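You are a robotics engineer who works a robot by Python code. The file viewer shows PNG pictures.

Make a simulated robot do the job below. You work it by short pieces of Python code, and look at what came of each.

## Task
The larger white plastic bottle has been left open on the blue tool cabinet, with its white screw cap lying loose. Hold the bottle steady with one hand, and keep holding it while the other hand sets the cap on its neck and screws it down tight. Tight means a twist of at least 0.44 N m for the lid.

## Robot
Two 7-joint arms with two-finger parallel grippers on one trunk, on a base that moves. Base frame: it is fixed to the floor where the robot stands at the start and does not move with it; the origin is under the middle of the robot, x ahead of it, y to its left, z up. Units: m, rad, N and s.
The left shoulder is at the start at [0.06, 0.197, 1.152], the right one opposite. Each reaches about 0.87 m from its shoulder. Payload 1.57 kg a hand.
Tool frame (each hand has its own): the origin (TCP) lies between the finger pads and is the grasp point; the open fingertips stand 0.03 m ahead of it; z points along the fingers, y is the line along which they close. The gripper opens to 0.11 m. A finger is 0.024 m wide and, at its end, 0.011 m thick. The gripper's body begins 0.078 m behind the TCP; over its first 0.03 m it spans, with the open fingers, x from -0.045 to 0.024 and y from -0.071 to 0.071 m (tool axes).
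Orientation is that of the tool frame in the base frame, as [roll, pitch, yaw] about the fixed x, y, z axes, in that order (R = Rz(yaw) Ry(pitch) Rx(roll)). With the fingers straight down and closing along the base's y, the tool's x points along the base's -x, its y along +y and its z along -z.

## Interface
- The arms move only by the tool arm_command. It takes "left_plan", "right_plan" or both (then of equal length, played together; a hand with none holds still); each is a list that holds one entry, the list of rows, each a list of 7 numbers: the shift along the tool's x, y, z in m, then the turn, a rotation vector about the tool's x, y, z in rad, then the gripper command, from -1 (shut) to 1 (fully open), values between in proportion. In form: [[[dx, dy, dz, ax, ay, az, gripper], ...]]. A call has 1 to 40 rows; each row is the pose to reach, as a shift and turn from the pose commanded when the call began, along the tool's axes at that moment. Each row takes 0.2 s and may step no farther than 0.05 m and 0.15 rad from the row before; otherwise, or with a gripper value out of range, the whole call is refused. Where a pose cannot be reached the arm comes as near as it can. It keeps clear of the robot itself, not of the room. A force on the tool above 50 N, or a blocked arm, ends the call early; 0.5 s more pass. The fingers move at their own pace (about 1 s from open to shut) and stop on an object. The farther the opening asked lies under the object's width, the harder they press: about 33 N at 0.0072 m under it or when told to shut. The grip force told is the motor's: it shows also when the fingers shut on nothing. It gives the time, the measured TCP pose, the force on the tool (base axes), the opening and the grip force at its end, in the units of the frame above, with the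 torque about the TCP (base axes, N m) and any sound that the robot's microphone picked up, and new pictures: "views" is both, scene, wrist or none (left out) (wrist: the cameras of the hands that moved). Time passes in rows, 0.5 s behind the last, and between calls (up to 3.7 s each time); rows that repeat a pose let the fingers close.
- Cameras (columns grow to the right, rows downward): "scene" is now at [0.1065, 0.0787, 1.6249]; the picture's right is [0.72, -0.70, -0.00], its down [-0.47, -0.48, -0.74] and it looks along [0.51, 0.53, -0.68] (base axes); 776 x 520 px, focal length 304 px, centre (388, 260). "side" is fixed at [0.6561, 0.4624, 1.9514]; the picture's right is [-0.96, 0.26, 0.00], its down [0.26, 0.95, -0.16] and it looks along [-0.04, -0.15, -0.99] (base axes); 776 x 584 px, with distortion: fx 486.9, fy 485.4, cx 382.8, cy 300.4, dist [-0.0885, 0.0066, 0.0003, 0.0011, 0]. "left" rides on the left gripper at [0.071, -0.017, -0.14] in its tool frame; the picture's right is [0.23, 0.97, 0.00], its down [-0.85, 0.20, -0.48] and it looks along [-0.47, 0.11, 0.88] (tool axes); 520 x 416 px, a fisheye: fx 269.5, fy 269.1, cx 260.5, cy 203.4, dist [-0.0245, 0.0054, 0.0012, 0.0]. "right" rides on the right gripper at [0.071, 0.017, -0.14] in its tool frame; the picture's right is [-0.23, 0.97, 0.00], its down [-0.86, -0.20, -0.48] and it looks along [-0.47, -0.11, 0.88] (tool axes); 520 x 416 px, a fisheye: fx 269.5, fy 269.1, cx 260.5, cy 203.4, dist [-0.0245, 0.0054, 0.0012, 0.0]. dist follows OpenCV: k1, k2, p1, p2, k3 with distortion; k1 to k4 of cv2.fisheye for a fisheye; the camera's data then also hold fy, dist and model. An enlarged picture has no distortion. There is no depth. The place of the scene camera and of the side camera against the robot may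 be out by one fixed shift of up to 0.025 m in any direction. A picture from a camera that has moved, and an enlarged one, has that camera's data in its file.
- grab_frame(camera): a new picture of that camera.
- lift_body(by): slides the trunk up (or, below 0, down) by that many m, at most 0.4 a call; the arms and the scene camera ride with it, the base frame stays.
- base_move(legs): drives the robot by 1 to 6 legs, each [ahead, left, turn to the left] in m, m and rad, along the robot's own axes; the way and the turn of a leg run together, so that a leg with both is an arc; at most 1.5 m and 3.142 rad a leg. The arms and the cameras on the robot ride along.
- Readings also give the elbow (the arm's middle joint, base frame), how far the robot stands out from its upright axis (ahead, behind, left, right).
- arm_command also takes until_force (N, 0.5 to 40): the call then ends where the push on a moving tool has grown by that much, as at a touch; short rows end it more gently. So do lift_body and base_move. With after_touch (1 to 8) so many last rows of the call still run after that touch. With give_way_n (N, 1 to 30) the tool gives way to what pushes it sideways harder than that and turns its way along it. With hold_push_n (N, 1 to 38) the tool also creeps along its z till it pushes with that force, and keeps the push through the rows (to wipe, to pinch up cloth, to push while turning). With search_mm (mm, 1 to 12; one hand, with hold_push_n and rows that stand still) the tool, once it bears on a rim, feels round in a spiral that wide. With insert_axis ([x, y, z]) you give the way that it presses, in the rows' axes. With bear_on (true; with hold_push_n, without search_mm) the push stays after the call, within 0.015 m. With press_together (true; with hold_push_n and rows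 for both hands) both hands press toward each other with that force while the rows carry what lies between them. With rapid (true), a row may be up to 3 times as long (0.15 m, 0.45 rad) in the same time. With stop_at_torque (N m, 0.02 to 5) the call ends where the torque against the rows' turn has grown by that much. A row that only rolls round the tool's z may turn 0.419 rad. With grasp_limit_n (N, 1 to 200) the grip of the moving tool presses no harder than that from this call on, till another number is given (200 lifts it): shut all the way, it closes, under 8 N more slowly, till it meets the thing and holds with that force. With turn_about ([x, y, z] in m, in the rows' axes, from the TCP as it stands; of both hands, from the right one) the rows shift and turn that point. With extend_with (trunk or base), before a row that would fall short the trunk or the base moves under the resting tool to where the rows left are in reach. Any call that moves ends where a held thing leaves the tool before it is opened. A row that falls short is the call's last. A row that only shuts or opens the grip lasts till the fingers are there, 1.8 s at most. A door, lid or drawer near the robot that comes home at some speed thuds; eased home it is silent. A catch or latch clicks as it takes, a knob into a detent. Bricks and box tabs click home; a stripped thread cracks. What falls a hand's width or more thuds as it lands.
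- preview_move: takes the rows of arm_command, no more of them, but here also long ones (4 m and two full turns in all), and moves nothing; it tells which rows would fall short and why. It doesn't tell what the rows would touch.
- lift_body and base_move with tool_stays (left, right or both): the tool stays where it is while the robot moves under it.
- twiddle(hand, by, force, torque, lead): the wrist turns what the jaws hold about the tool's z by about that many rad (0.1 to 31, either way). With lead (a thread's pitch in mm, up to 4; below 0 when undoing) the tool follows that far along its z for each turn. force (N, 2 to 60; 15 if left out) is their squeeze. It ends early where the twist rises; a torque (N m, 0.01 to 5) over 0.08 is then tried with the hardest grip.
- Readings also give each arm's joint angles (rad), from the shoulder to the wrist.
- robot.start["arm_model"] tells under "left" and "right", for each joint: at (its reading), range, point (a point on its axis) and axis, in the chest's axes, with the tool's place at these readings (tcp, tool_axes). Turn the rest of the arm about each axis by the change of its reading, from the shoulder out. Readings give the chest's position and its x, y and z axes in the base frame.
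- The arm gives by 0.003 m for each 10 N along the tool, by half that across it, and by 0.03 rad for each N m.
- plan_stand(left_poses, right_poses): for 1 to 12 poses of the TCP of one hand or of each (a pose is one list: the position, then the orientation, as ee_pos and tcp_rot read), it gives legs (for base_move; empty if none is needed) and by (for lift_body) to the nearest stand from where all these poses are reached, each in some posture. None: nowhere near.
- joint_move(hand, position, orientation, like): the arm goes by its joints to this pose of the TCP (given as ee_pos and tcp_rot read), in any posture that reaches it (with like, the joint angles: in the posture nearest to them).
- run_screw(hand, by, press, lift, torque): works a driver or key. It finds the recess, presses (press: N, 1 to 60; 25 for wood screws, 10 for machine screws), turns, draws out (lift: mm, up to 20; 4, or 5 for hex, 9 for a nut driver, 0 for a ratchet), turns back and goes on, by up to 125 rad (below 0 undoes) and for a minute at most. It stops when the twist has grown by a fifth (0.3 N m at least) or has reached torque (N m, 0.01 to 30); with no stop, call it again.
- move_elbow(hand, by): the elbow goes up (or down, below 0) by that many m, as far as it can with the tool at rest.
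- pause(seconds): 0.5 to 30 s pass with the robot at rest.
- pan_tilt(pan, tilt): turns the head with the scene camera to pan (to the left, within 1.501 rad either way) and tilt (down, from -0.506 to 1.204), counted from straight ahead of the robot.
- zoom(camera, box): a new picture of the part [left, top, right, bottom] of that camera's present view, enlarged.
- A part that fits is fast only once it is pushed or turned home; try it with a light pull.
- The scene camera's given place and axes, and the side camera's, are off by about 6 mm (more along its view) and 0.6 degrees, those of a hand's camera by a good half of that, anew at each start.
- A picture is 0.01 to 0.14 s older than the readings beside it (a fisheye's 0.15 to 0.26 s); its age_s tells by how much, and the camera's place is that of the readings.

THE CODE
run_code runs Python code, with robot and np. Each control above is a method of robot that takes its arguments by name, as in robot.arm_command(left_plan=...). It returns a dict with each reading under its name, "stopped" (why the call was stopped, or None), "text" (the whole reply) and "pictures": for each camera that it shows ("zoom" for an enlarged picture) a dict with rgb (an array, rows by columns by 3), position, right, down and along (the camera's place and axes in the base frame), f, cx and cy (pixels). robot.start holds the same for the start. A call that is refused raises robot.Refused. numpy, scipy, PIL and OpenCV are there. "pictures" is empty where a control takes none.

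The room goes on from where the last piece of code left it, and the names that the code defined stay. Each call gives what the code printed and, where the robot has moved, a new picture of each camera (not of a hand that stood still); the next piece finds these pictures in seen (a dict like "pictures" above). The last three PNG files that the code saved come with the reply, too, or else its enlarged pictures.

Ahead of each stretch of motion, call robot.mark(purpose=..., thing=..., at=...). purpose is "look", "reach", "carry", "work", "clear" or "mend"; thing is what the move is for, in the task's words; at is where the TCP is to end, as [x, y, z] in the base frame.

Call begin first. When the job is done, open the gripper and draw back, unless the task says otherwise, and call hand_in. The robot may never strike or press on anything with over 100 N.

Request:
begin()

```text
The code runs in /workdir/runs/start0.
time_s: 0.0
left_ee_pos: [0.3942, 0.4255, 1.2426]
left_tcp_rot: [-3.139, -0.001, 3.141]
left_force: [0.3, 0.2, 0.1]
left_wrist_torque: [-0.03, -0.01, 0.03]
left_grip_width: 0.1101
left_grasp_force: 0.0
left_joint angles: [0.503, 0.188, -0.113, 1.379, 0.021, 1.576, -0.616]
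left_elbow: [0.1373, 0.2455, 1.4498]
right_ee_pos: [0.3761, 0.0685, 1.2947]
right_tcp_rot: [-3.141, -0.001, -3.141]
right_force: [0.0, 1.1, 0.3]
right_wrist_torque: [0.03, 0.02, 0.01]
right_grip_width: 0.1102
right_grasp_force: 0.0
right_joint angles: [-0.506, 0.262, 0.265, 1.117, -0.07, 1.772, 0.749]
right_elbow: [0.1539, -0.1351, 1.4452]
trunk travel left (down, up): [-0.647, 0.343]
robot x, y, heading: [-0.0014, -0.0006, 0.0]
stands out: [0.445, 0.29, 0.496, 0.287]
chest position: [0.0021, 0.0029, 1.1511]
chest axes: [[1.0, 0.0, -0.0016], [0.0, 1.0, -0.0015], [0.0016, 0.0015, 1.0]]
head pan, tilt: [0.801, 0.74]
at 0 s; pictures: scene, right, left, side
```

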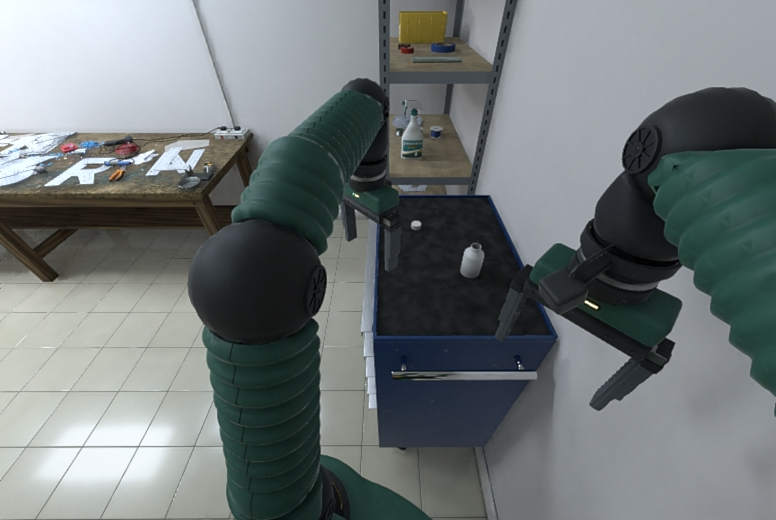

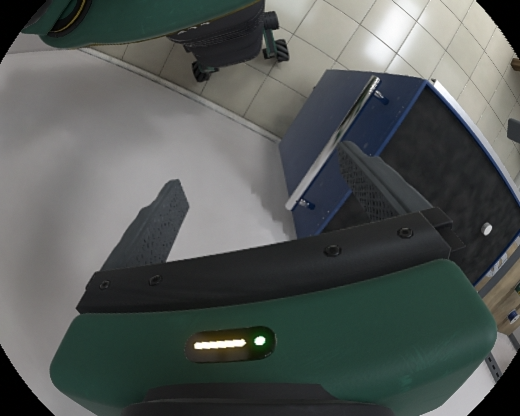

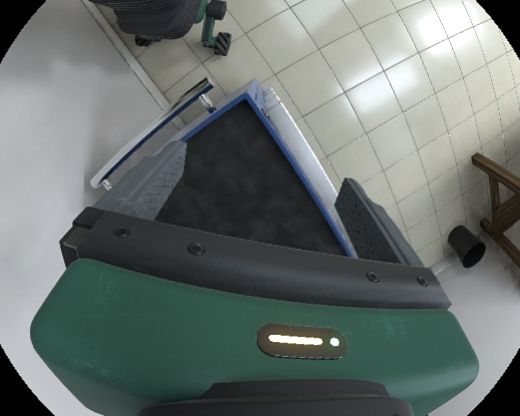

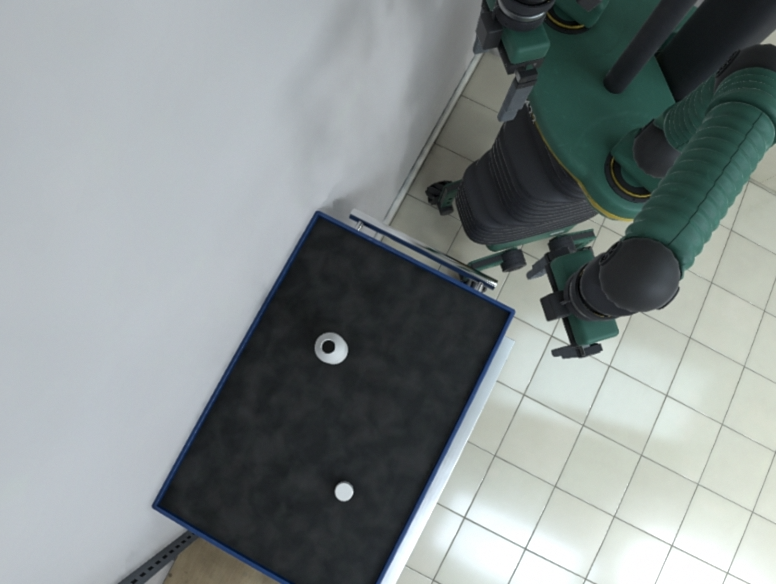

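```python
import cv2, json
from PIL import Image
S=robot.start
print({k:v for k,v in S.items() if k not in('pictures','text')})
for k,p in S['pictures'].items():
    print(k,{a:b for a,b in p.items() if a!='rgb'})
z1=robot.zoom(camera='scene',box=[440,228,505,288])
z2=robot.zoom(camera='side',box=[291,310,371,390])
z3=robot.zoom(camera='side',box=[304,452,384,532])
for z in (z1,z2,z3):
    print(z['text']); print({a:b for a,b in z['pictures']['zoom'].items() if a!='rgb'}, z['pictures']['zoom']['rgb'].shape)
```

```text
{'stopped': None, 'time_s': 0.0, 'left_ee_pos': [0.3942, 0.4255, 1.2426], 'left_tcp_rot': [-3.139, -0.001, 3.141], 'left_force': [0.3, 0.2, 0.1], 'left_wrist_torque': [-0.03, -0.01, 0.03], 'left_grip_width': 0.1101, 'left_grasp_force': 0.0, 'left_joint angles': [0.503, 0.188, -0.113, 1.379, 0.021, 1.576, -0.616], 'left_elbow': [0.1373, 0.2455, 1.4498], 'right_ee_pos': [0.3761, 0.0685, 1.2947], 'right_tcp_rot': [-3.141, -0.001, -3.141], 'right_force': [0.0, 1.1, 0.3], 'right_wrist_torque': [0.03, 0.02, 0.01], 'right_grip_width': 0.1102, 'right_grasp_force': 0.0, 'right_joint angles': [-0.506, 0.262, 0.265, 1.117, -0.07, 1.772, 0.749], 'right_elbow': [0.1539, -0.1351, 1.4452], 'trunk travel left (down, up)': [-0.647, 0.343], 'robot x, y, heading': [-0.0014, -0.0006, 0.0], 'stands out': [0.445, 0.29, 0.496, 0.287], 'chest position': [0.0021, 0.0029, 1.1511], 'chest axes': [[1.0, 0.0, -0.0016], [0.0, 1.0, -0.0015], [0.0016, 0.0015, 1.0]], 'head pan, tilt': [0.801, 0.74], 'arm_model': {'left': {'at': [0.50335, 0.1878, -0.11432, 1.37864, 0.02129, 1.57568, -0.6154], 'range': [[-2.25147, 2.25147], [-0.31416, 2.70526], [-2.56563, 2.56563], [0.03491, 2.56563], [-2.86234, 2.86234], [-2.00713, 2.00713], [-3.00197, 3.00197]], 'point': [[0.0583, 0.1956, -0.0986], [0.0581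, 0.1954, 0.0014], [0.0732, 0.2037, 0.0929], [0.1369, 0.2432, 0.3001], [0.2179, 0.2996, 0.3364], [0.3897, 0.421, 0.338], [0.3898, 0.4212, 0.268]], 'axis': [[-0.0016, -0.0015, 1.0], [-0.4823, 0.876, 0.0006], [-0.162, -0.0886, -0.9828], [-0.5773, 0.8162, 0.0216], [-0.8165, -0.5773, -0.0078], [-0.5773, 0.8165, 0.0003], [-0.0022, -0.002, 1.0]], 'slides': [False, False, False, False, False, False, False], 'tcp': [0.3902, 0.4215, 0.095], 'tool_axes': [[-1.0, -0.0001, -0.0022], [-0.0001, 1.0, 0.002], [0.0022, 0.002, -1.0]]}, 'right': {'at': [-0.50545, 0.26145, 0.26529, 1.11684, -0.06964, 1.77081, 0.74822], 'range': [[-2.25147, 2.25147], [-0.31416, 2.70526], [-2.56563, 2.56563], [0.03491, 2.56563], [-2.86234, 2.86234], [-2.00713, 2.00713], [-3.00197, 3.00197]], 'point': [[0.0583, -0.1988, -0.0992], [0.0581, -0.1989, 0.0008], [0.0791, -0.1874, 0.0908], [0.1524, -0.1363, 0.2922], [0.2199, -0.077, 0.3469], [0.3709, 0.0632, 0.3893], [0.371, 0.0633, 0.3193]], 'axis': [[0.0016, 0.0015, -1.0], [-0.4842, 0.875, 0.0005], [0.2246, 0.1237, 0.9666], [-0.689, 0.7216, 0.0678], [0.7178, 0.6664, 0.2016], [-0.6803, 0.7329, -0.0005], [0.0025, 0.0017, -1.0]], 'slides': [False, False, False, False, False, False, False], 'tcp': [0.3715, 0.0636, 0.1463], 'tool_axes': [[-1.0, 0.0, -0.0025], [0.0, 1.0, 0.0017], [0.0025, 0.0017, -1.0]]}}}
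scene {'position': array([0.1065, 0.0787, 1.6249]), 'right': array([ 7.176e-01, -6.965e-01, -1.000e-04]), 'down': array([-0.4706, -0.4848, -0.7373]), 'along': array([ 0.5134,  0.5291, -0.6756]), 'f': 304.3, 'cx': 388.0, 'cy': 260.0, 'age_s': 0.091}
right {'position': array([0.3033, 0.0842, 1.4361]), 'right': array([ 2.273e-01,  9.738e-01, -6.000e-04]), 'down': array([ 0.8551, -0.1993,  0.4787]), 'along': array([ 0.466 , -0.1093, -0.878 ]), 'f': 269.5, 'cx': 260.5, 'cy': 203.4, 'fy': 269.1, 'dist': array([-0.0245,  0.0054,  0.0012,  0.    ]), 'model': 'fisheye', 'age_s': 0.212}
left {'position': array([0.3239, 0.4077, 1.3833]), 'right': array([-0.2275,  0.9738, -0.0015]), 'down': array([0.8562, 0.2007, 0.476 ]), 'along': array([ 0.4639,  0.107 , -0.8794]), 'f': 269.5, 'cx': 260.5, 'cy': 203.4, 'fy': 269.1, 'dist': array([-0.0245,  0.0054,  0.0012,  0.    ]), 'model': 'fisheye', 'age_s': 0.189}
side {'position': array([0.6561, 0.4624, 1.9514]), 'right': array([-0.9644,  0.2645,  0.    ]), 'down': array([ 0.2611,  0.9519, -0.1604]), 'along': array([-0.0424, -0.1547, -0.9871]), 'f': 486.9, 'cx': 382.8, 'cy': 300.4, 'fy': 485.4, 'dist': array([-0.0885,  0.0066,  0.0003,  0.0011,  0.    ]), 'model': 'radial', 'age_s': 0.085}
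8.67 times; it has an f, cx and cy of its own
{'position': array([0.1065, 0.0787, 1.6249]), 'right': array([ 7.176e-01, -6.965e-01, -1.000e-04]), 'down': array([-0.4706, -0.4848, -0.7373]), 'along': array([ 0.5134,  0.5291, -0.6756]), 'f': 2637.6, 'cx': -344.3, 'cy': 277.3, 'age_s': 0.091} (520, 776, 3)
7.22 times; it has an f, cx and cy of its own
{'position': array([0.6561, 0.4624, 1.9514]), 'right': array([-0.9644,  0.2645,  0.    ]), 'down': array([ 0.2611,  0.9519, -0.1604]), 'along': array([-0.0424, -0.1547, -0.9871]), 'f': 3515.2, 'cx': 764.3, 'cy': -69.4, 'age_s': 0.085} (584, 776, 3)
6.91 times; it has an f, cx and cy of its own
{'position': array([0.6561, 0.4624, 1.9514]), 'right': array([-0.9644,  0.2645,  0.    ]), 'down': array([ 0.2611,  0.9519, -0.1604]), 'along': array([-0.0424, -0.1547, -0.9871]), 'f': 3365.3, 'cx': 663.1, 'cy': -1060.1, 'age_s': 0.085} (584, 776, 3)
at 0 s; pictures: 002_zoom.png, 003_zoom.png, 004_zoom.png
```

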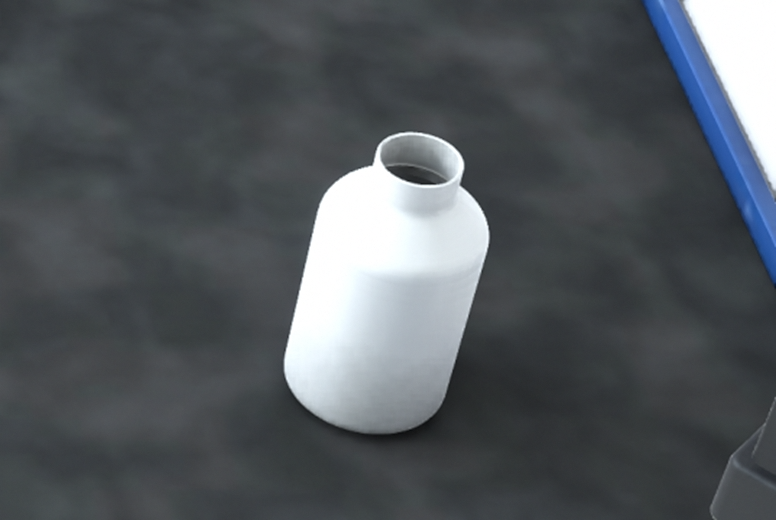

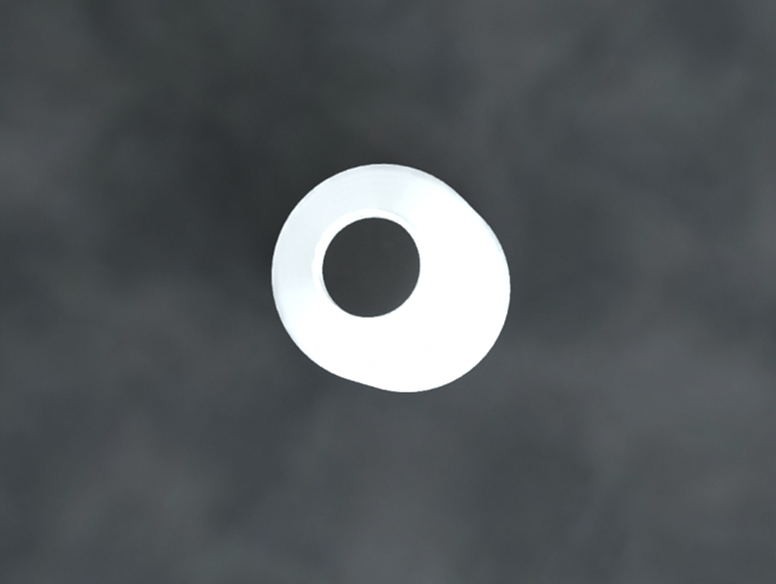

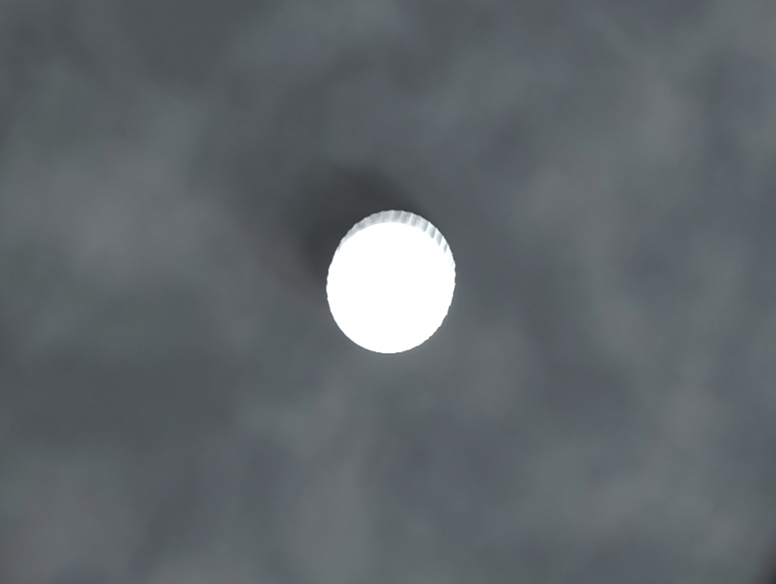

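```python
def ray(p,u,v):
    fy=p.get('fy',p['f'])
    m=p.get('model')
    if m is None:
        x,y=(u-p['cx'])/p['f'],(v-p['cy'])/fy
    else:
        K=np.array([[p['f'],0,p['cx']],[0,fy,p['cy']],[0,0,1.]])
        pts=np.array([[[u,v]]],float)
        if m=='fisheye': x,y=cv2.fisheye.undistortPoints(pts,K,np.array(p['dist'],float))[0,0]
        else: x,y=cv2.undistortPoints(pts,K,np.array(p['dist'],float))[0,0]
    d=x*np.array(p['right'])+y*np.array(p['down'])+np.array(p['along'])
    return np.array(p['position'],float),d/np.linalg.norm(d)
def proj(p,X):
    X=np.atleast_2d(np.array(X,float))-np.array(p['position'])
    c=np.stack([X@p['right'],X@p['down'],X@p['along']],1)
    fy=p.get('fy',p['f']); m=p.get('model')
    K=np.array([[p['f'],0,p['cx']],[0,fy,p['cy']],[0,0,1.]])
    if m is None: return np.stack([p['f']*c[:,0]/c[:,2]+p['cx'],fy*c[:,1]/c[:,2]+p['cy']],1)
    if m=='fisheye': return cv2.fisheye.projectPoints(c[:,None,:],np.zeros(3),np.zeros(3),K,np.array(p['dist'],float))[0][:,0]
    return cv2.projectPoints(c,np.zeros(3),np.zeros(3),K,np.array(p['dist'],float))[0][:,0]
def tri(*rs):
    A=np.zeros((3,3));b=np.zeros(3)
    for o,d in rs:
        M=np.eye(3)-np.outer(d,d);A+=M;b+=M@o
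    X=np.linalg.solve(A,b)
    return X,[round(float(np.linalg.norm(np.cross(X-o,d))),4) for o,d in rs]
def onz(r,z):
    o,d=r; return o+d*(z-o[2])/d[2]
np.set_printoptions(precision=4,suppress=True)
Z1,Z2,Z3=[z['pictures']['zoom'] for z in (z1,z2,z3)]
print('neck',tri(ray(Z1,420,158.5),ray(Z2,370,266)))
Z4=robot.zoom(camera='scene',box=[386,205,446,245])['pictures']['zoom']
sc=S['pictures']['scene'];sd=S['pictures']['side']
for a,b in [((557,337),(318,211)),((374,337),(515,312)),((490,196),(152,507))]:
    print(tri(ray(sc,*a),ray(sd,*b)))
Z5=robot.zoom(camera='scene',box=[330,170,630,400])['pictures']['zoom']
Z6=robot.zoom(camera='scene',box=[350,0,550,200])['pictures']['zoom']
```

```text
neck (array([0.7367, 0.3783, 1.078 ]), [0.003, 0.003])
(array([0.6947, 0.093 , 0.9855]), [0.0002, 0.0002])
(array([0.369 , 0.4023, 0.9942]), [0.0033, 0.0033])
(array([1.1676, 0.5816, 0.9739]), [0.0076, 0.0076])
at 0 s; pictures: 005_zoom.png, 006_zoom.png, 007_zoom.png
```

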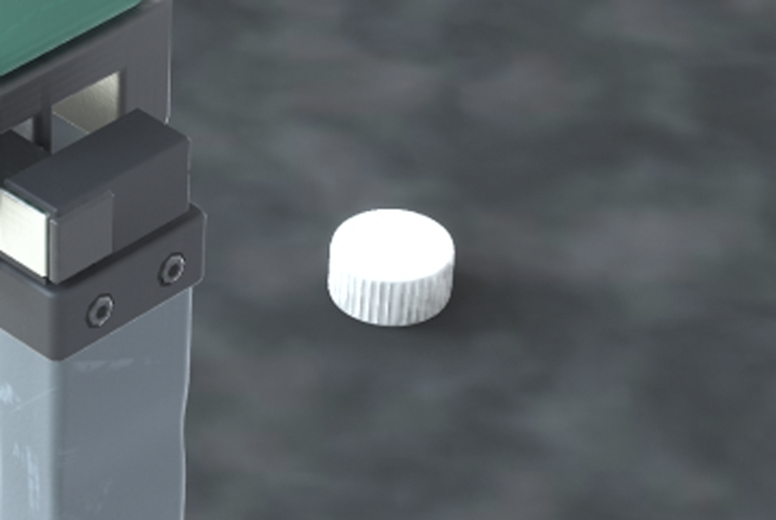

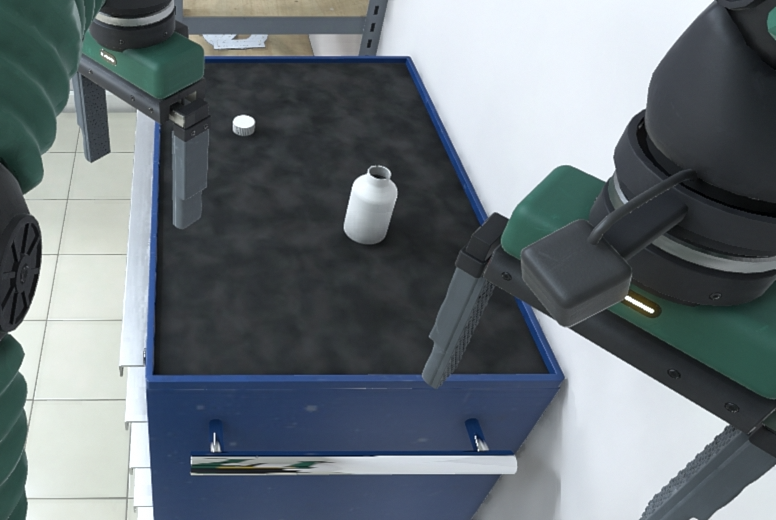

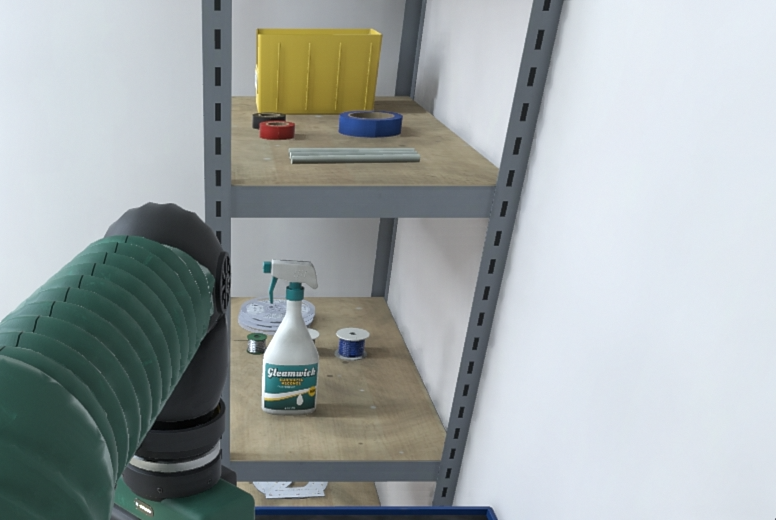

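```python
print('cap',tri(ray(Z4,392,246),ray(Z3,389,287)))
R=S['pictures']['right'];L=S['pictures']['left']
ZR=robot.zoom(camera='right',box=[457,205,517,253])['pictures']['zoom']
ZL=robot.zoom(camera='left',box=[215,60,295,124])['pictures']['zoom']
ZR2=robot.zoom(camera='right',box=[390,50,470,114])['pictures']['zoom']
for z in (ZR,ZL,ZR2): print({a:b for a,b in z.items() if a!='rgb'})
```

```text
cap (array([0.7876, 0.6447, 0.9924]), [0.0055, 0.0055])
{'position': array([0.3033, 0.0842, 1.4361]), 'right': array([ 0.2273,  0.9738, -0.0006]), 'down': array([ 0.8551, -0.1993,  0.4787]), 'along': array([ 0.466 , -0.1093, -0.878 ]), 'f': 902.1, 'cx': -820.2, 'cy': 126.7, 'age_s': 0.212}
{'position': array([0.3239, 0.4077, 1.3833]), 'right': array([-0.2275,  0.9738, -0.0015]), 'down': array([0.8562, 0.2007, 0.476 ]), 'along': array([ 0.4639,  0.107 , -0.8794]), 'f': 1554.8, 'cx': 296.5, 'cy': 964.1, 'age_s': 0.189}
{'position': array([0.3033, 0.0842, 1.4361]), 'right': array([ 0.2273,  0.9738, -0.0006]), 'down': array([ 0.8551, -0.1993,  0.4787]), 'along': array([ 0.466 , -0.1093, -0.878 ]), 'f': 793.1, 'cx': -435.9, 'cy': 760.9, 'age_s': 0.212}
at 0 s; pictures: 008_zoom.png, 009_zoom.png, 010_zoom.png
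```

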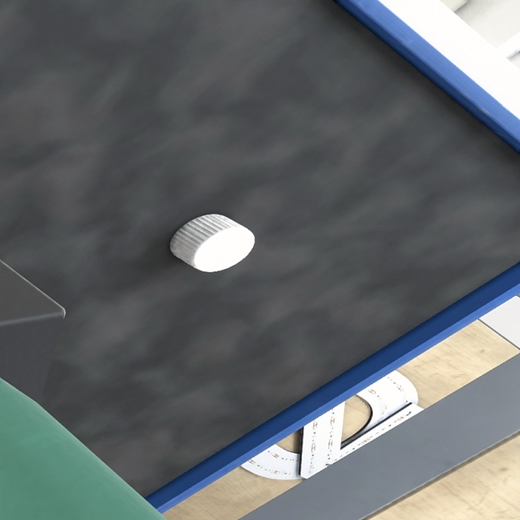

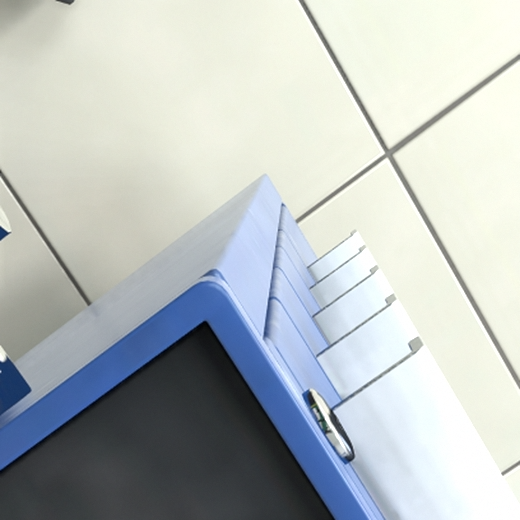

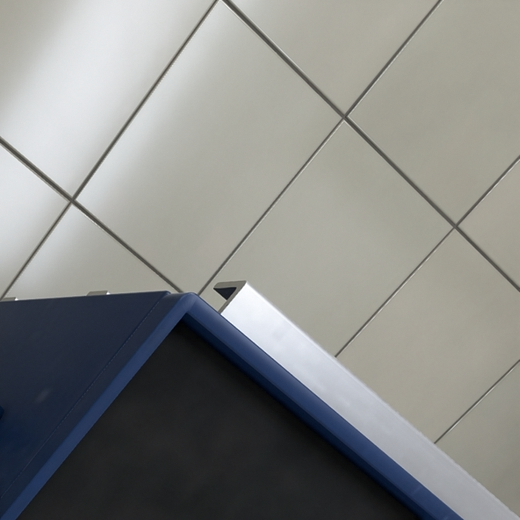

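```python
ZA=robot.zoom(camera='scene',box=[470,240,700,430])['pictures']['zoom']
ZB=robot.zoom(camera='scene',box=[310,170,450,280])['pictures']['zoom']
ZC=robot.zoom(camera='side',box=[480,215,690,375])['pictures']['zoom']
from scipy.spatial.transform import Rotation as Rot
def Rm(rpy): return Rot.from_euler('xyz',rpy).as_matrix()
def tips(pos,rpy,w):
    R_=Rm(rpy); out=[]
    for s in (-1,1):
        for x in(-.012,.012):
            for y in (w/2,w/2+.011):
                out.append(np.array(pos)+R_@np.array([x,s*y,.03]))
    return np.array(out)
def draw(p,pts,name,col=(255,0,0),r=2):
    im=np.ascontiguousarray(p['rgb']).copy()
    for u,v in proj(p,pts):
        if abs(u)<5000 and abs(v)<5000: cv2.circle(im,(int(round(u)),int(round(v))),r,col,-1)
    Image.fromarray(im).save(name)
TL=tips(S['left_ee_pos'],S['left_tcp_rot'],.11);TR=tips(S['right_ee_pos'],S['right_tcp_rot'],.11)
draw(ZA,TR,'a.png');draw(ZB,TL,'b.png');draw(ZC,TL,'c.png')
```

```text
at 0 s; pictures: a.png, b.png, c.png
```

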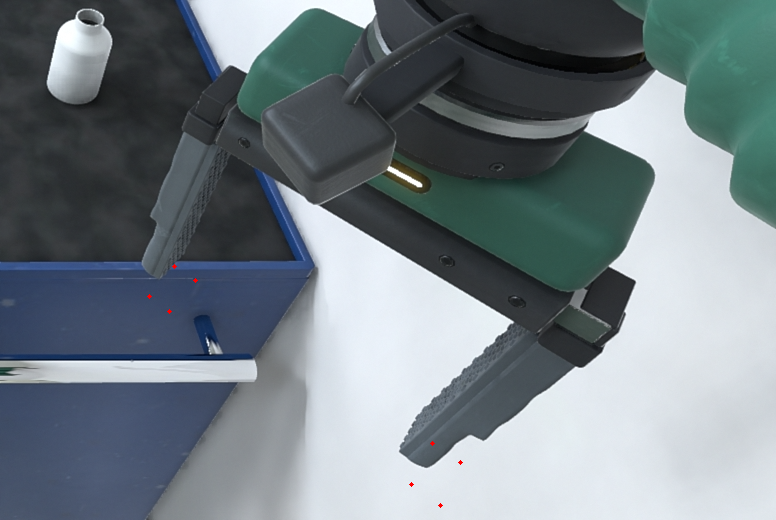

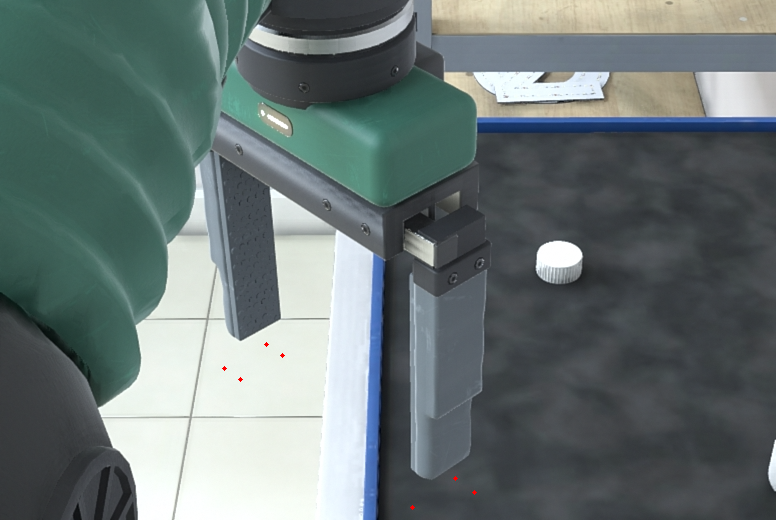

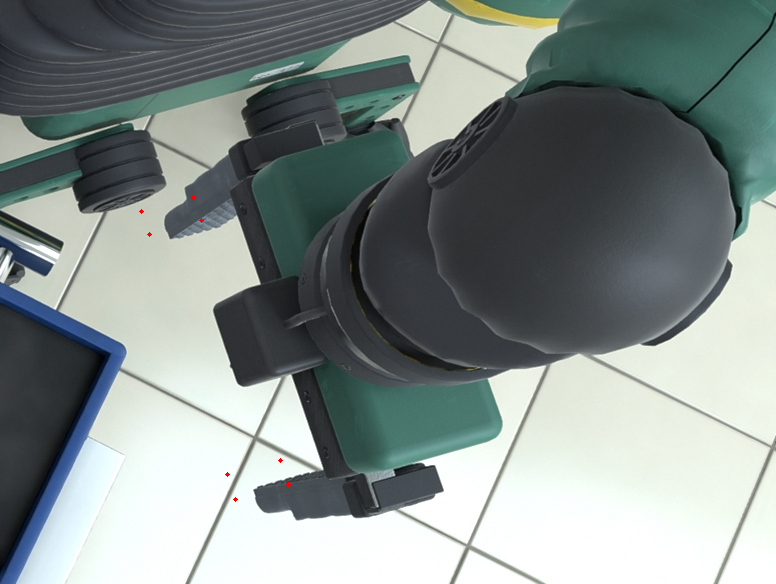

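```python
from scipy.optimize import least_squares
print(proj(ZA,TR).round(0),proj(ZB,TL).round(0),proj(ZC,TL).round(0))
ZD=robot.zoom(camera='scene',box=[355,315,415,360])['pictures']['zoom']
ZE=robot.zoom(camera='side',box=[295,190,375,250])['pictures']['zoom']
ZF=robot.zoom(camera='side',box=[130,475,210,535])['pictures']['zoom']
```

```text
[[432. 443.]
 [460. 462.]
 [411. 484.]
 [440. 505.]
 [195. 280.]
 [174. 266.]
 [169. 311.]
 [149. 296.]] [[455. 478.]
 [474. 492.]
 [412. 507.]
 [432. 522.]
 [282. 355.]
 [266. 344.]
 [240. 379.]
 [224. 368.]] [[149. 234.]
 [141. 211.]
 [201. 220.]
 [193. 197.]
 [227. 474.]
 [235. 499.]
 [280. 460.]
 [288. 484.]]
at 0 s; pictures: 014_zoom.png, 015_zoom.png, 016_zoom.png
```

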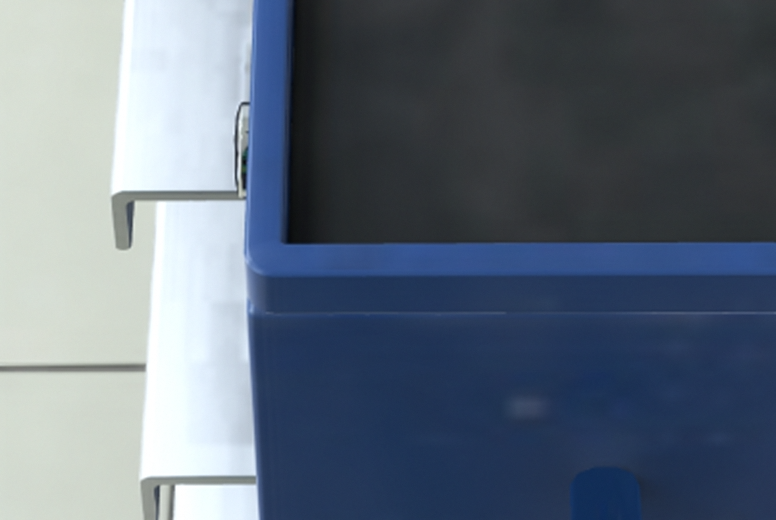

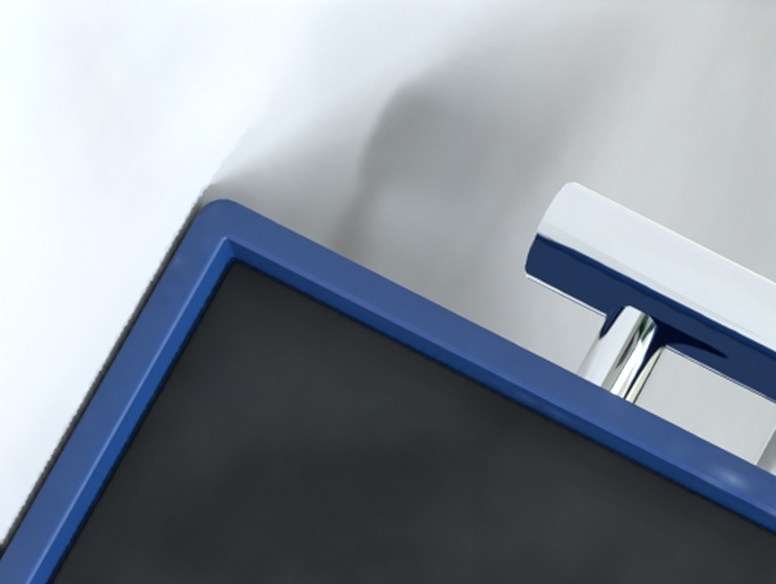

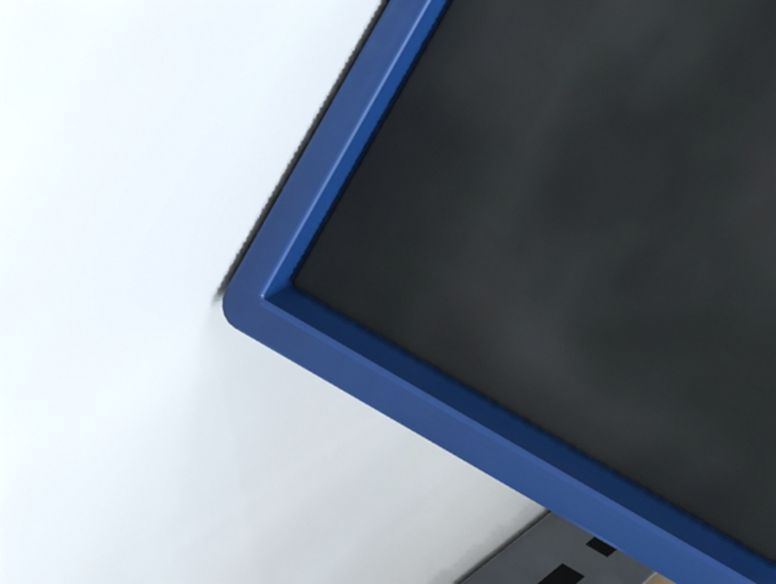

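```python
ZG=robot.zoom(camera='scene',box=[520,315,580,360])['pictures']['zoom']
ZH=robot.zoom(camera='scene',box=[460,175,520,220])['pictures']['zoom']
ZI=robot.zoom(camera='side',box=[440,0,600,130])['pictures']['zoom']
print(proj(ZI,TR).round(0))
```

```text
[[172. 281.]
 [164. 256.]
 [231. 266.]
 [223. 242.]
 [257. 534.]
 [266. 560.]
 [317. 518.]
 [326. 544.]]
at 0 s; pictures: 017_zoom.png, 018_zoom.png, 019_zoom.png
```

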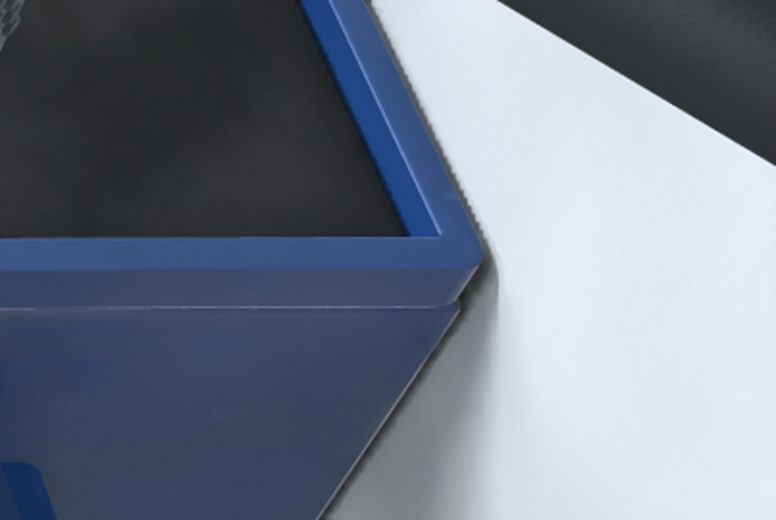

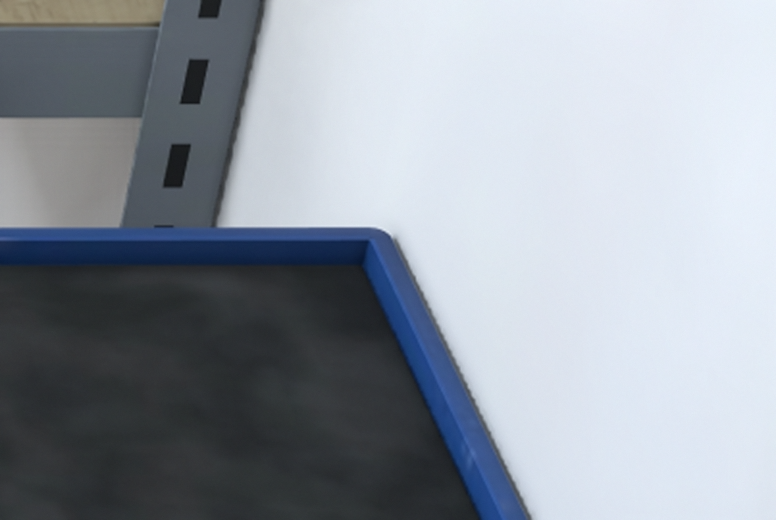

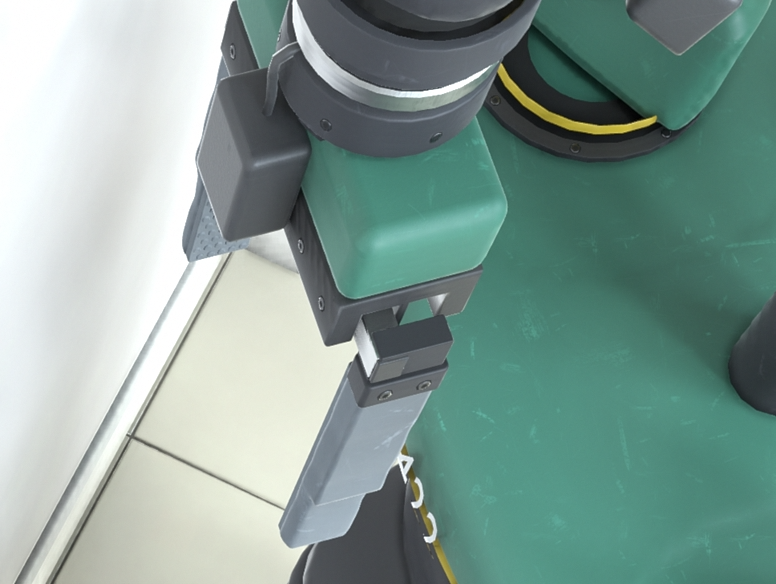

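```python
def corr(p,t,w):
    q=dict(p); Rr=Rot.from_rotvec(w).as_matrix()
    q['position']=np.array(p['position'])+t
    for k in('right','down','along'): q[k]=Rr@np.array(p[k])
    return q
known=[('sc',ZA,TR[2],(400,452)),('sc',ZA,TR[3],(427,469)),('sc',ZA,TR[7],(140,266)),('sc',ZA,TR[6],(160,280)),
('sc',ZB,TL[7],(225,331)),('sc',ZB,TL[6],(240,342)),('sc',ZB,TL[4],(281,320)),('sc',ZB,TL[2],(411,469)),('sc',ZB,TL[1],(472,455)),
('sd',ZC,TL[0],(171,239)),('sd',ZC,TL[1],(163,216)),('sd',ZC,TL[4],(254,489)),('sd',ZC,TL[5],(261,513)),
('sd',ZI,TR[4],(279,524)),('sd',ZI,TR[5],(288,549)),('sd',ZI,TR[7],(347,533)),('sd',ZI,TR[0],(189,263))]
obs={'cNL':[('sc',ZD,(286,243)),('sd',ZC,(110,355)),('L',ZL,(207,318)),('R',ZR2,(186,313))],
'cNR':[('sc',ZG,(441,237)),('sd',ZE,(228,238))],
'cFR':[('sc',ZH,(370,240)),('sd',ZF,(263,297))],
'neck':[('sc',Z1,(420,158.5)),('sd',Z2,(368,265.5))],
'cap':[('sc',Z4,(392,246)),('sd',Z3,(389,287)),('R',ZR,(223,249))],
'hd':[('sc',ZD,(113,191)),('sd',ZC,(125,454)),('L',ZL,(423,345)),('R',ZR2,(246,282))]}
names=list(obs)
X0=[tri(*[ray(p,*uv) for c,p,uv in obs[n]])[0] for n in names]
def unpack(x):
    sh=x[:3]; C={}
    for i,c in enumerate(['sc','sd','L','R']):
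        t=x[3+6*i:6+6*i]; w=x[6+6*i:9+6*i]
        C[c]=(t+(sh if i<2 else 0),w)
    return C,dict(zip(names,x[27:].reshape(-1,3)))
def res(x):
    C,P=unpack(x); r=list(x[:3]/.02)
    for i in range(4):
        k=1 if i<2 else .55
        r+=list(x[3+6*i:6+6*i]/(.004*k))+list(x[6+6*i:9+6*i]/(.007*k))
    for c,p,X,uv in known:
        r+=list((proj(corr(p,*C[c]),X)[0]-uv)/p['f']/.0015)
    for n in names:
        for c,p,uv in obs[n]:
            r+=list((proj(corr(p,*C[c]),P[n])[0]-uv)/p['f']/.001)
    r+=[(P['cNL'][2]-P['cNR'][2])/.0005,(P['cFR'][2]-P['cNR'][2])/.0005,np.dot(P['cNL']-P['cNR'],P['cFR']-P['cNR'])/.0005]
    return np.array(r)
so=least_squares(res,np.r_[np.zeros(27),np.ravel(X0)])
C,P=unpack(so.x); print(so.cost,C,P,sep='\n'); print(so.fun.round(1))
cov=np.linalg.inv(so.jac.T@so.jac); print(np.sqrt(np.diag(cov))[27:].reshape(-1,3))
```

```text
14.086852275859103
{'sc': (array([-0.0042, -0.0131, -0.0093]), array([-0.0004,  0.0002,  0.0119])), 'sd': (array([ 0.0013, -0.0111, -0.0181]), array([ 0.0039, -0.0012, -0.0031])), 'L': (array([ 0.0027,  0.0008, -0.0001]), array([ 0.0005, -0.0034,  0.0003])), 'R': (array([ 0.0036,  0.0007, -0.0005]), array([-0.0005, -0.0014, -0.0049]))}
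{'cNL': array([0.3748, 0.3963, 0.9683]), 'cNR': array([0.6971, 0.0932, 0.9683]), 'cFR': array([1.1521, 0.5771, 0.9683]), 'neck': array([0.7372, 0.3731, 1.0629]), 'cap': array([0.7871, 0.6412, 0.9765]), 'hd': array([0.3727, 0.454 , 0.9271])}
[-0.1 -0.6 -0.7 -0.7 -0.3  1.  -0.1  0.   1.7  0.7  0.2 -1.2  0.6 -0.2
 -0.4  1.2  0.3 -0.   0.1 -0.9  0.1  1.6  0.3 -0.2 -0.1 -0.4 -1.3 -0.9
 -1.4  0.2  1.3  0.6 -0.1  0.7  0.2 -0.1  0.2 -0.   0.3  0.5 -0.2 -0.7
 -0.3 -0.4 -0.6 -0.1  0.6 -0.   0.2 -0.8 -0.6 -0.2 -0.1 -0.4 -0.3 -0.4
  0.3  0.6  0.2  0.1  0.  -0.7  0.1  0.2 -0.8  0.2  0.3 -0.1  0.2  0.1
 -0.1  0.2 -0.2 -0.2  0.3 -0.1  0.   0.2  0.   0.1  0.1 -0.  -0.8  0.1
 -0.  -0.2 -0.2  0.5  0.8  0.3  0.7 -0.2 -0.1  0.4  0.2  0.   0.1 -0.1]
[[0.0009 0.0009 0.0016]
 [0.0016 0.001  0.0017]
 [0.0035 0.0019 0.0018]
 [0.0014 0.0009 0.0017]
 [0.002  0.0017 0.0023]
 [0.001  0.0011 0.002 ]]
at 0 s; pictures: none, as the robot has not moved
```

```python
def circ(c,r,z,n=90):
    a=np.linspace(0,2*np.pi,n,endpoint=False)
    return np.stack([c[0]+r*np.cos(a),c[1]+r*np.sin(a),np.full(n,z)],1)
cZ1=corr(Z1,*C['sc']);cZ2=corr(Z2,*C['sd']);cZ4=corr(Z4,*C['sc']);cZ3=corr(Z3,*C['sd'])
N=P['neck'];K=P['cap']
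# mat height from far corner
cZH=corr(ZH,*C['sc'])
for dz in(.008,.01,.012,.014): print(dz,proj(cZH,P['cFR']-[0,0,dz]))
zt=0.958
pts=np.vstack([circ(N,.0145,N[2]),circ(N,.0145,N[2]-.014),circ(N,.028,zt),circ(N,.028,zt+.072)])
draw(cZ1,pts,'a.png',r=1);draw(cZ2,pts,'b.png',r=1)
pts=np.vstack([circ(K,.0175,K[2]),circ(K,.0175,K[2]-.017)])
draw(cZ4,pts,'c.png',r=1)
```

```text
0.008 [[364.4374 260.8657]]
0.01 [[363.1876 265.7929]]
0.012 [[361.9406 270.7095]]
0.014 [[360.6963 275.6154]]
at 0 s; pictures: a.png, b.png, c.png
```

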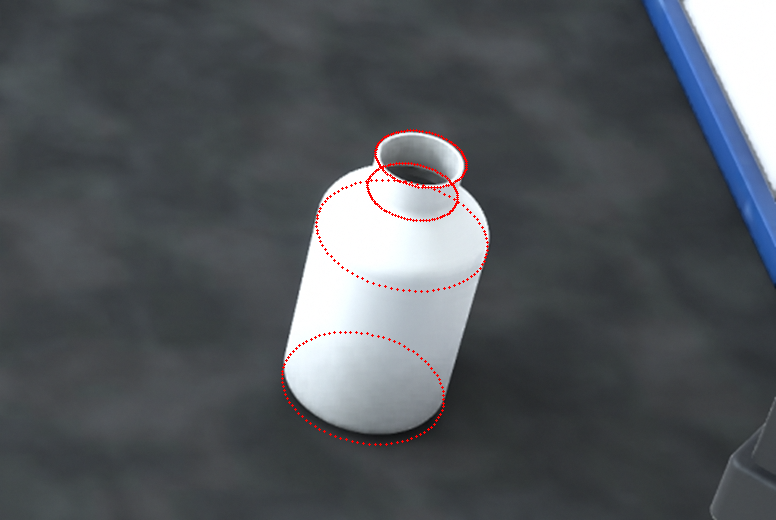

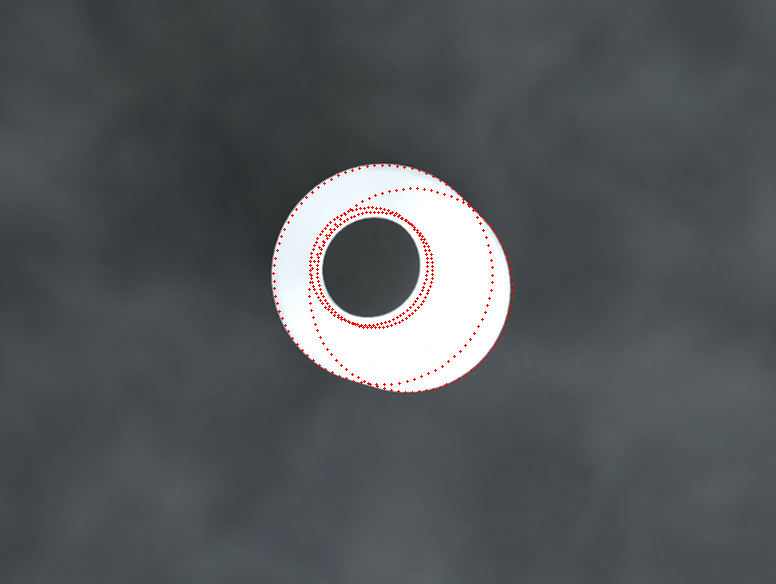

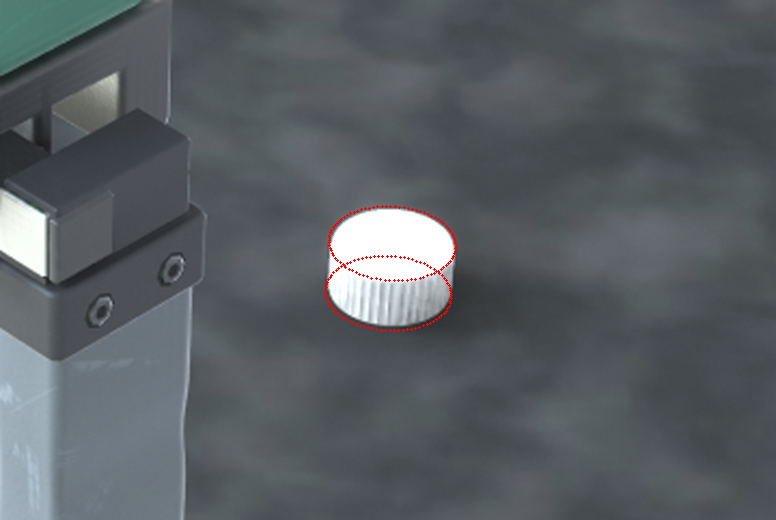

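```python
ZJ=robot.zoom(camera='side',box=[400,60,720,320])['pictures']['zoom']
ZK=robot.zoom(camera='right',box=[150,0,330,110])['pictures']['zoom']
ZM=robot.zoom(camera='left',box=[80,0,260,110])['pictures']['zoom']
def grid(p,z,name,ext=.3):
    im=np.ascontiguousarray(p['rgb']).copy()
    for x in np.arange(-ext,ext+.01,.1):
        for y in np.arange(-ext,ext+.01,.1):
            X=np.array([x,y,z])
            if (X-p['position'])@p['along']<0.05: continue
            u,v=proj(p,X)[0]
            cv2.circle(im,(int(u),int(v)),2,(255,0,0),-1)
            cv2.putText(im,'%d,%d'%(round(x*10),round(y*10)),(int(u)+2,int(v)),0,.35,(255,0,0),1)
    Image.fromarray(im).save(name)
grid(corr(ZJ,*C['sd']),.05,'a.png');grid(ZK,.05,'b.png');grid(ZM,.05,'c.png')
```

```text
at 0 s; pictures: a.png, b.png, c.png
```

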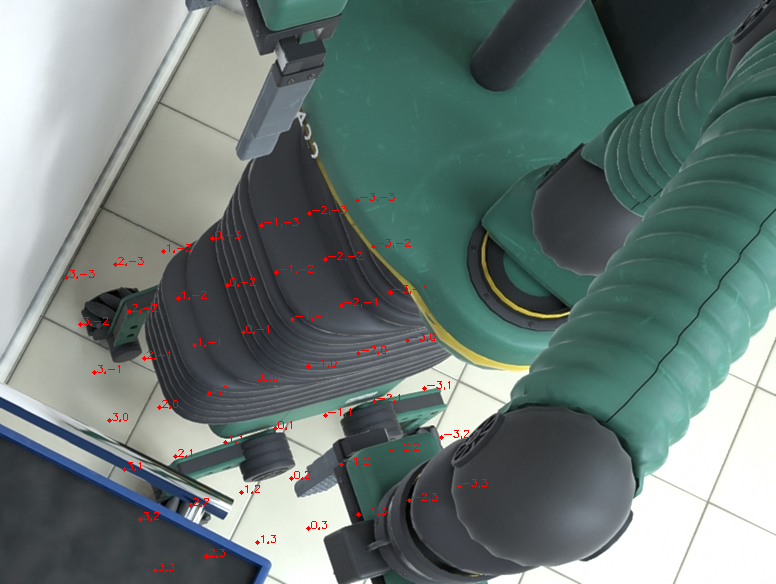

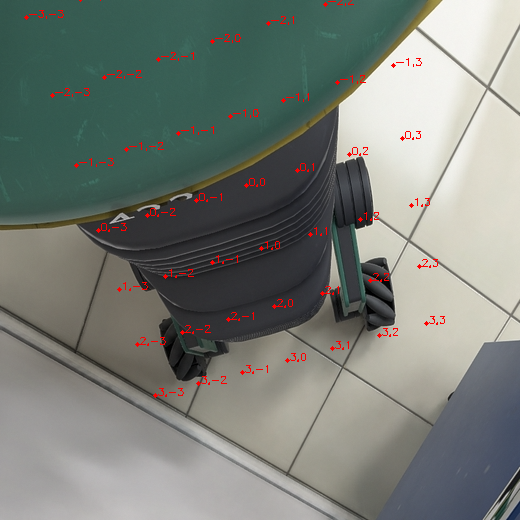

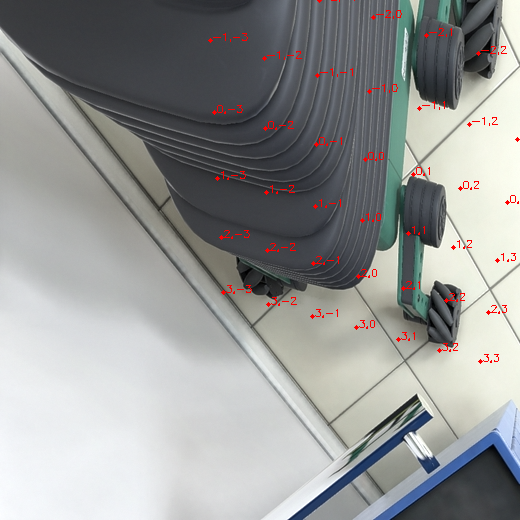

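```python
AM=S['arm_model']
def fk(h,q,full=False):
    m=AM[h]; Rc=np.eye(3); tc=np.zeros(3); pts=[]
    for i in range(7):
        a=np.array(m['axis'][i]);a/=np.linalg.norm(a);p=np.array(m['point'][i])
        pts.append(Rc@p+tc)
        Ri=Rot.from_rotvec(a*(q[i]-m['at'][i])).as_matrix()
        tc=Rc@(p-Ri@p)+tc; Rc=Rc@Ri
    T=Rc@np.array(m['tcp'])+tc; Rt=Rc@np.array(m['tool_axes']).T
    return (T,Rt,np.array(pts)) if full else (T,Rt)
def ik(h,p,R_,q0,w=.01):
    lo,hi=np.array(AM[h]['range']).T
    def f(q):
        T,Rt=fk(h,q)
        return np.r_[(T-p)*10,Rot.from_matrix(Rt@R_.T).as_rotvec()*3,w*(q-q0)]
    s=least_squares(f,np.clip(q0,lo+.02,hi-.02),bounds=(lo+.01,hi-.01))
    return s.x,np.linalg.norm(s.fun[:3])/10,np.linalg.norm(s.fun[3:6])/3
U=P['cFR']-P['cNR'];U[2]=0;U/=np.linalg.norm(U);V=np.array([-U[1],U[0],0]);W0=P['cNR']-.014*V;W0[2]=0
uv=lambda X:np.stack([(np.atleast_2d(X)-W0)@U,(np.atleast_2d(X)-W0)@V,np.atleast_2d(X)[:,2]],1)
print(U,V,W0,uv(N),uv(K),uv(P['hd']),uv(P['cNL']))
q=np.array(AM['left']['at'])
for j4 in (.035,.2,.4,.6,.8,1.0):
    q[3]=j4;_,_,pp=fk('left',q,True);print(j4,np.linalg.norm(pp[5]-pp[1]))
foot=np.array([[.29,.235],[.29,.14],[.29,-.235],[.29,-.14],[.2,.12],[.2,-.12],[.22,.06],[.22,0],[.22,-.06],[.1,.24],[.1,-.24],[-.29,.235],[-.29,-.235]])
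def clear(x,y,th):
    c,s=np.cos(th),np.sin(th)
    F=np.c_[x+foot[:,0]*c-foot[:,1]*s,y+foot[:,0]*s+foot[:,1]*c,np.zeros(len(foot))]
    a=uv(F); lim=np.array([.468]*4+[.5]*7+[.468]*2); ul=np.array([-.012]*4+[-.075]*7+[-.012]*2)
    du=np.maximum(ul-a[:,0],0);dv=np.maximum(a[:,1]-lim,0)
    return min(np.hypot(du,dv).min(),a[:,1].min()-.02)
for thd in range(-90,31,10):
    th=np.radians(thd);best=None
    for x in np.arange(-.1,.6,.01):
        for y in np.arange(0,1.1,.01):
            sh=np.array([x+.06*np.cos(th)-.197*np.sin(th),y+.06*np.sin(th)+.197*np.cos(th)])
            d=max(np.linalg.norm(sh-N[:2]),np.linalg.norm(sh-K[:2]))
            if (best is None or d<best[0]) and d<.7 and clear(x,y,th)>.045: best=(d,x,y,np.linalg.norm(sh-K[:2]))
    print(thd,None if best is None else np.round(best,3))
```

```text
[0.685  0.7285 0.    ] [-0.7285  0.685   0.    ] [0.7073 0.0837 0.    ] [[0.2313 0.1765 1.0629]] [[0.4608 0.3238 0.9765]] [[0.0405 0.4975 0.9271]] [[-0.0001  0.4564  0.9683]]
0.035 0.6210594269309705
0.2 0.6239119095596308
0.4 0.6216798765074824
0.6 0.6132362476521802
0.8 0.5986653899552302
1.0 0.5781128924969807
-90 [0.477 0.12  0.62  0.477]
-80 [0.504 0.09  0.56  0.504]
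-70 [0.53 0.07 0.49 0.53]
-60 [0.571 0.04  0.43  0.571]
-50 [0.57  0.14  0.69  0.476]
-40 [0.57  0.13  0.63  0.495]
-30 [0.584 0.15  0.62  0.501]
-20 [0.621 0.06  0.49  0.604]
-10 [0.654 0.04  0.44  0.654]
0 [0.698 0.03  0.41  0.698]
10 None
20 None
30 None
at 0 s; pictures: none, as the robot has not moved
```

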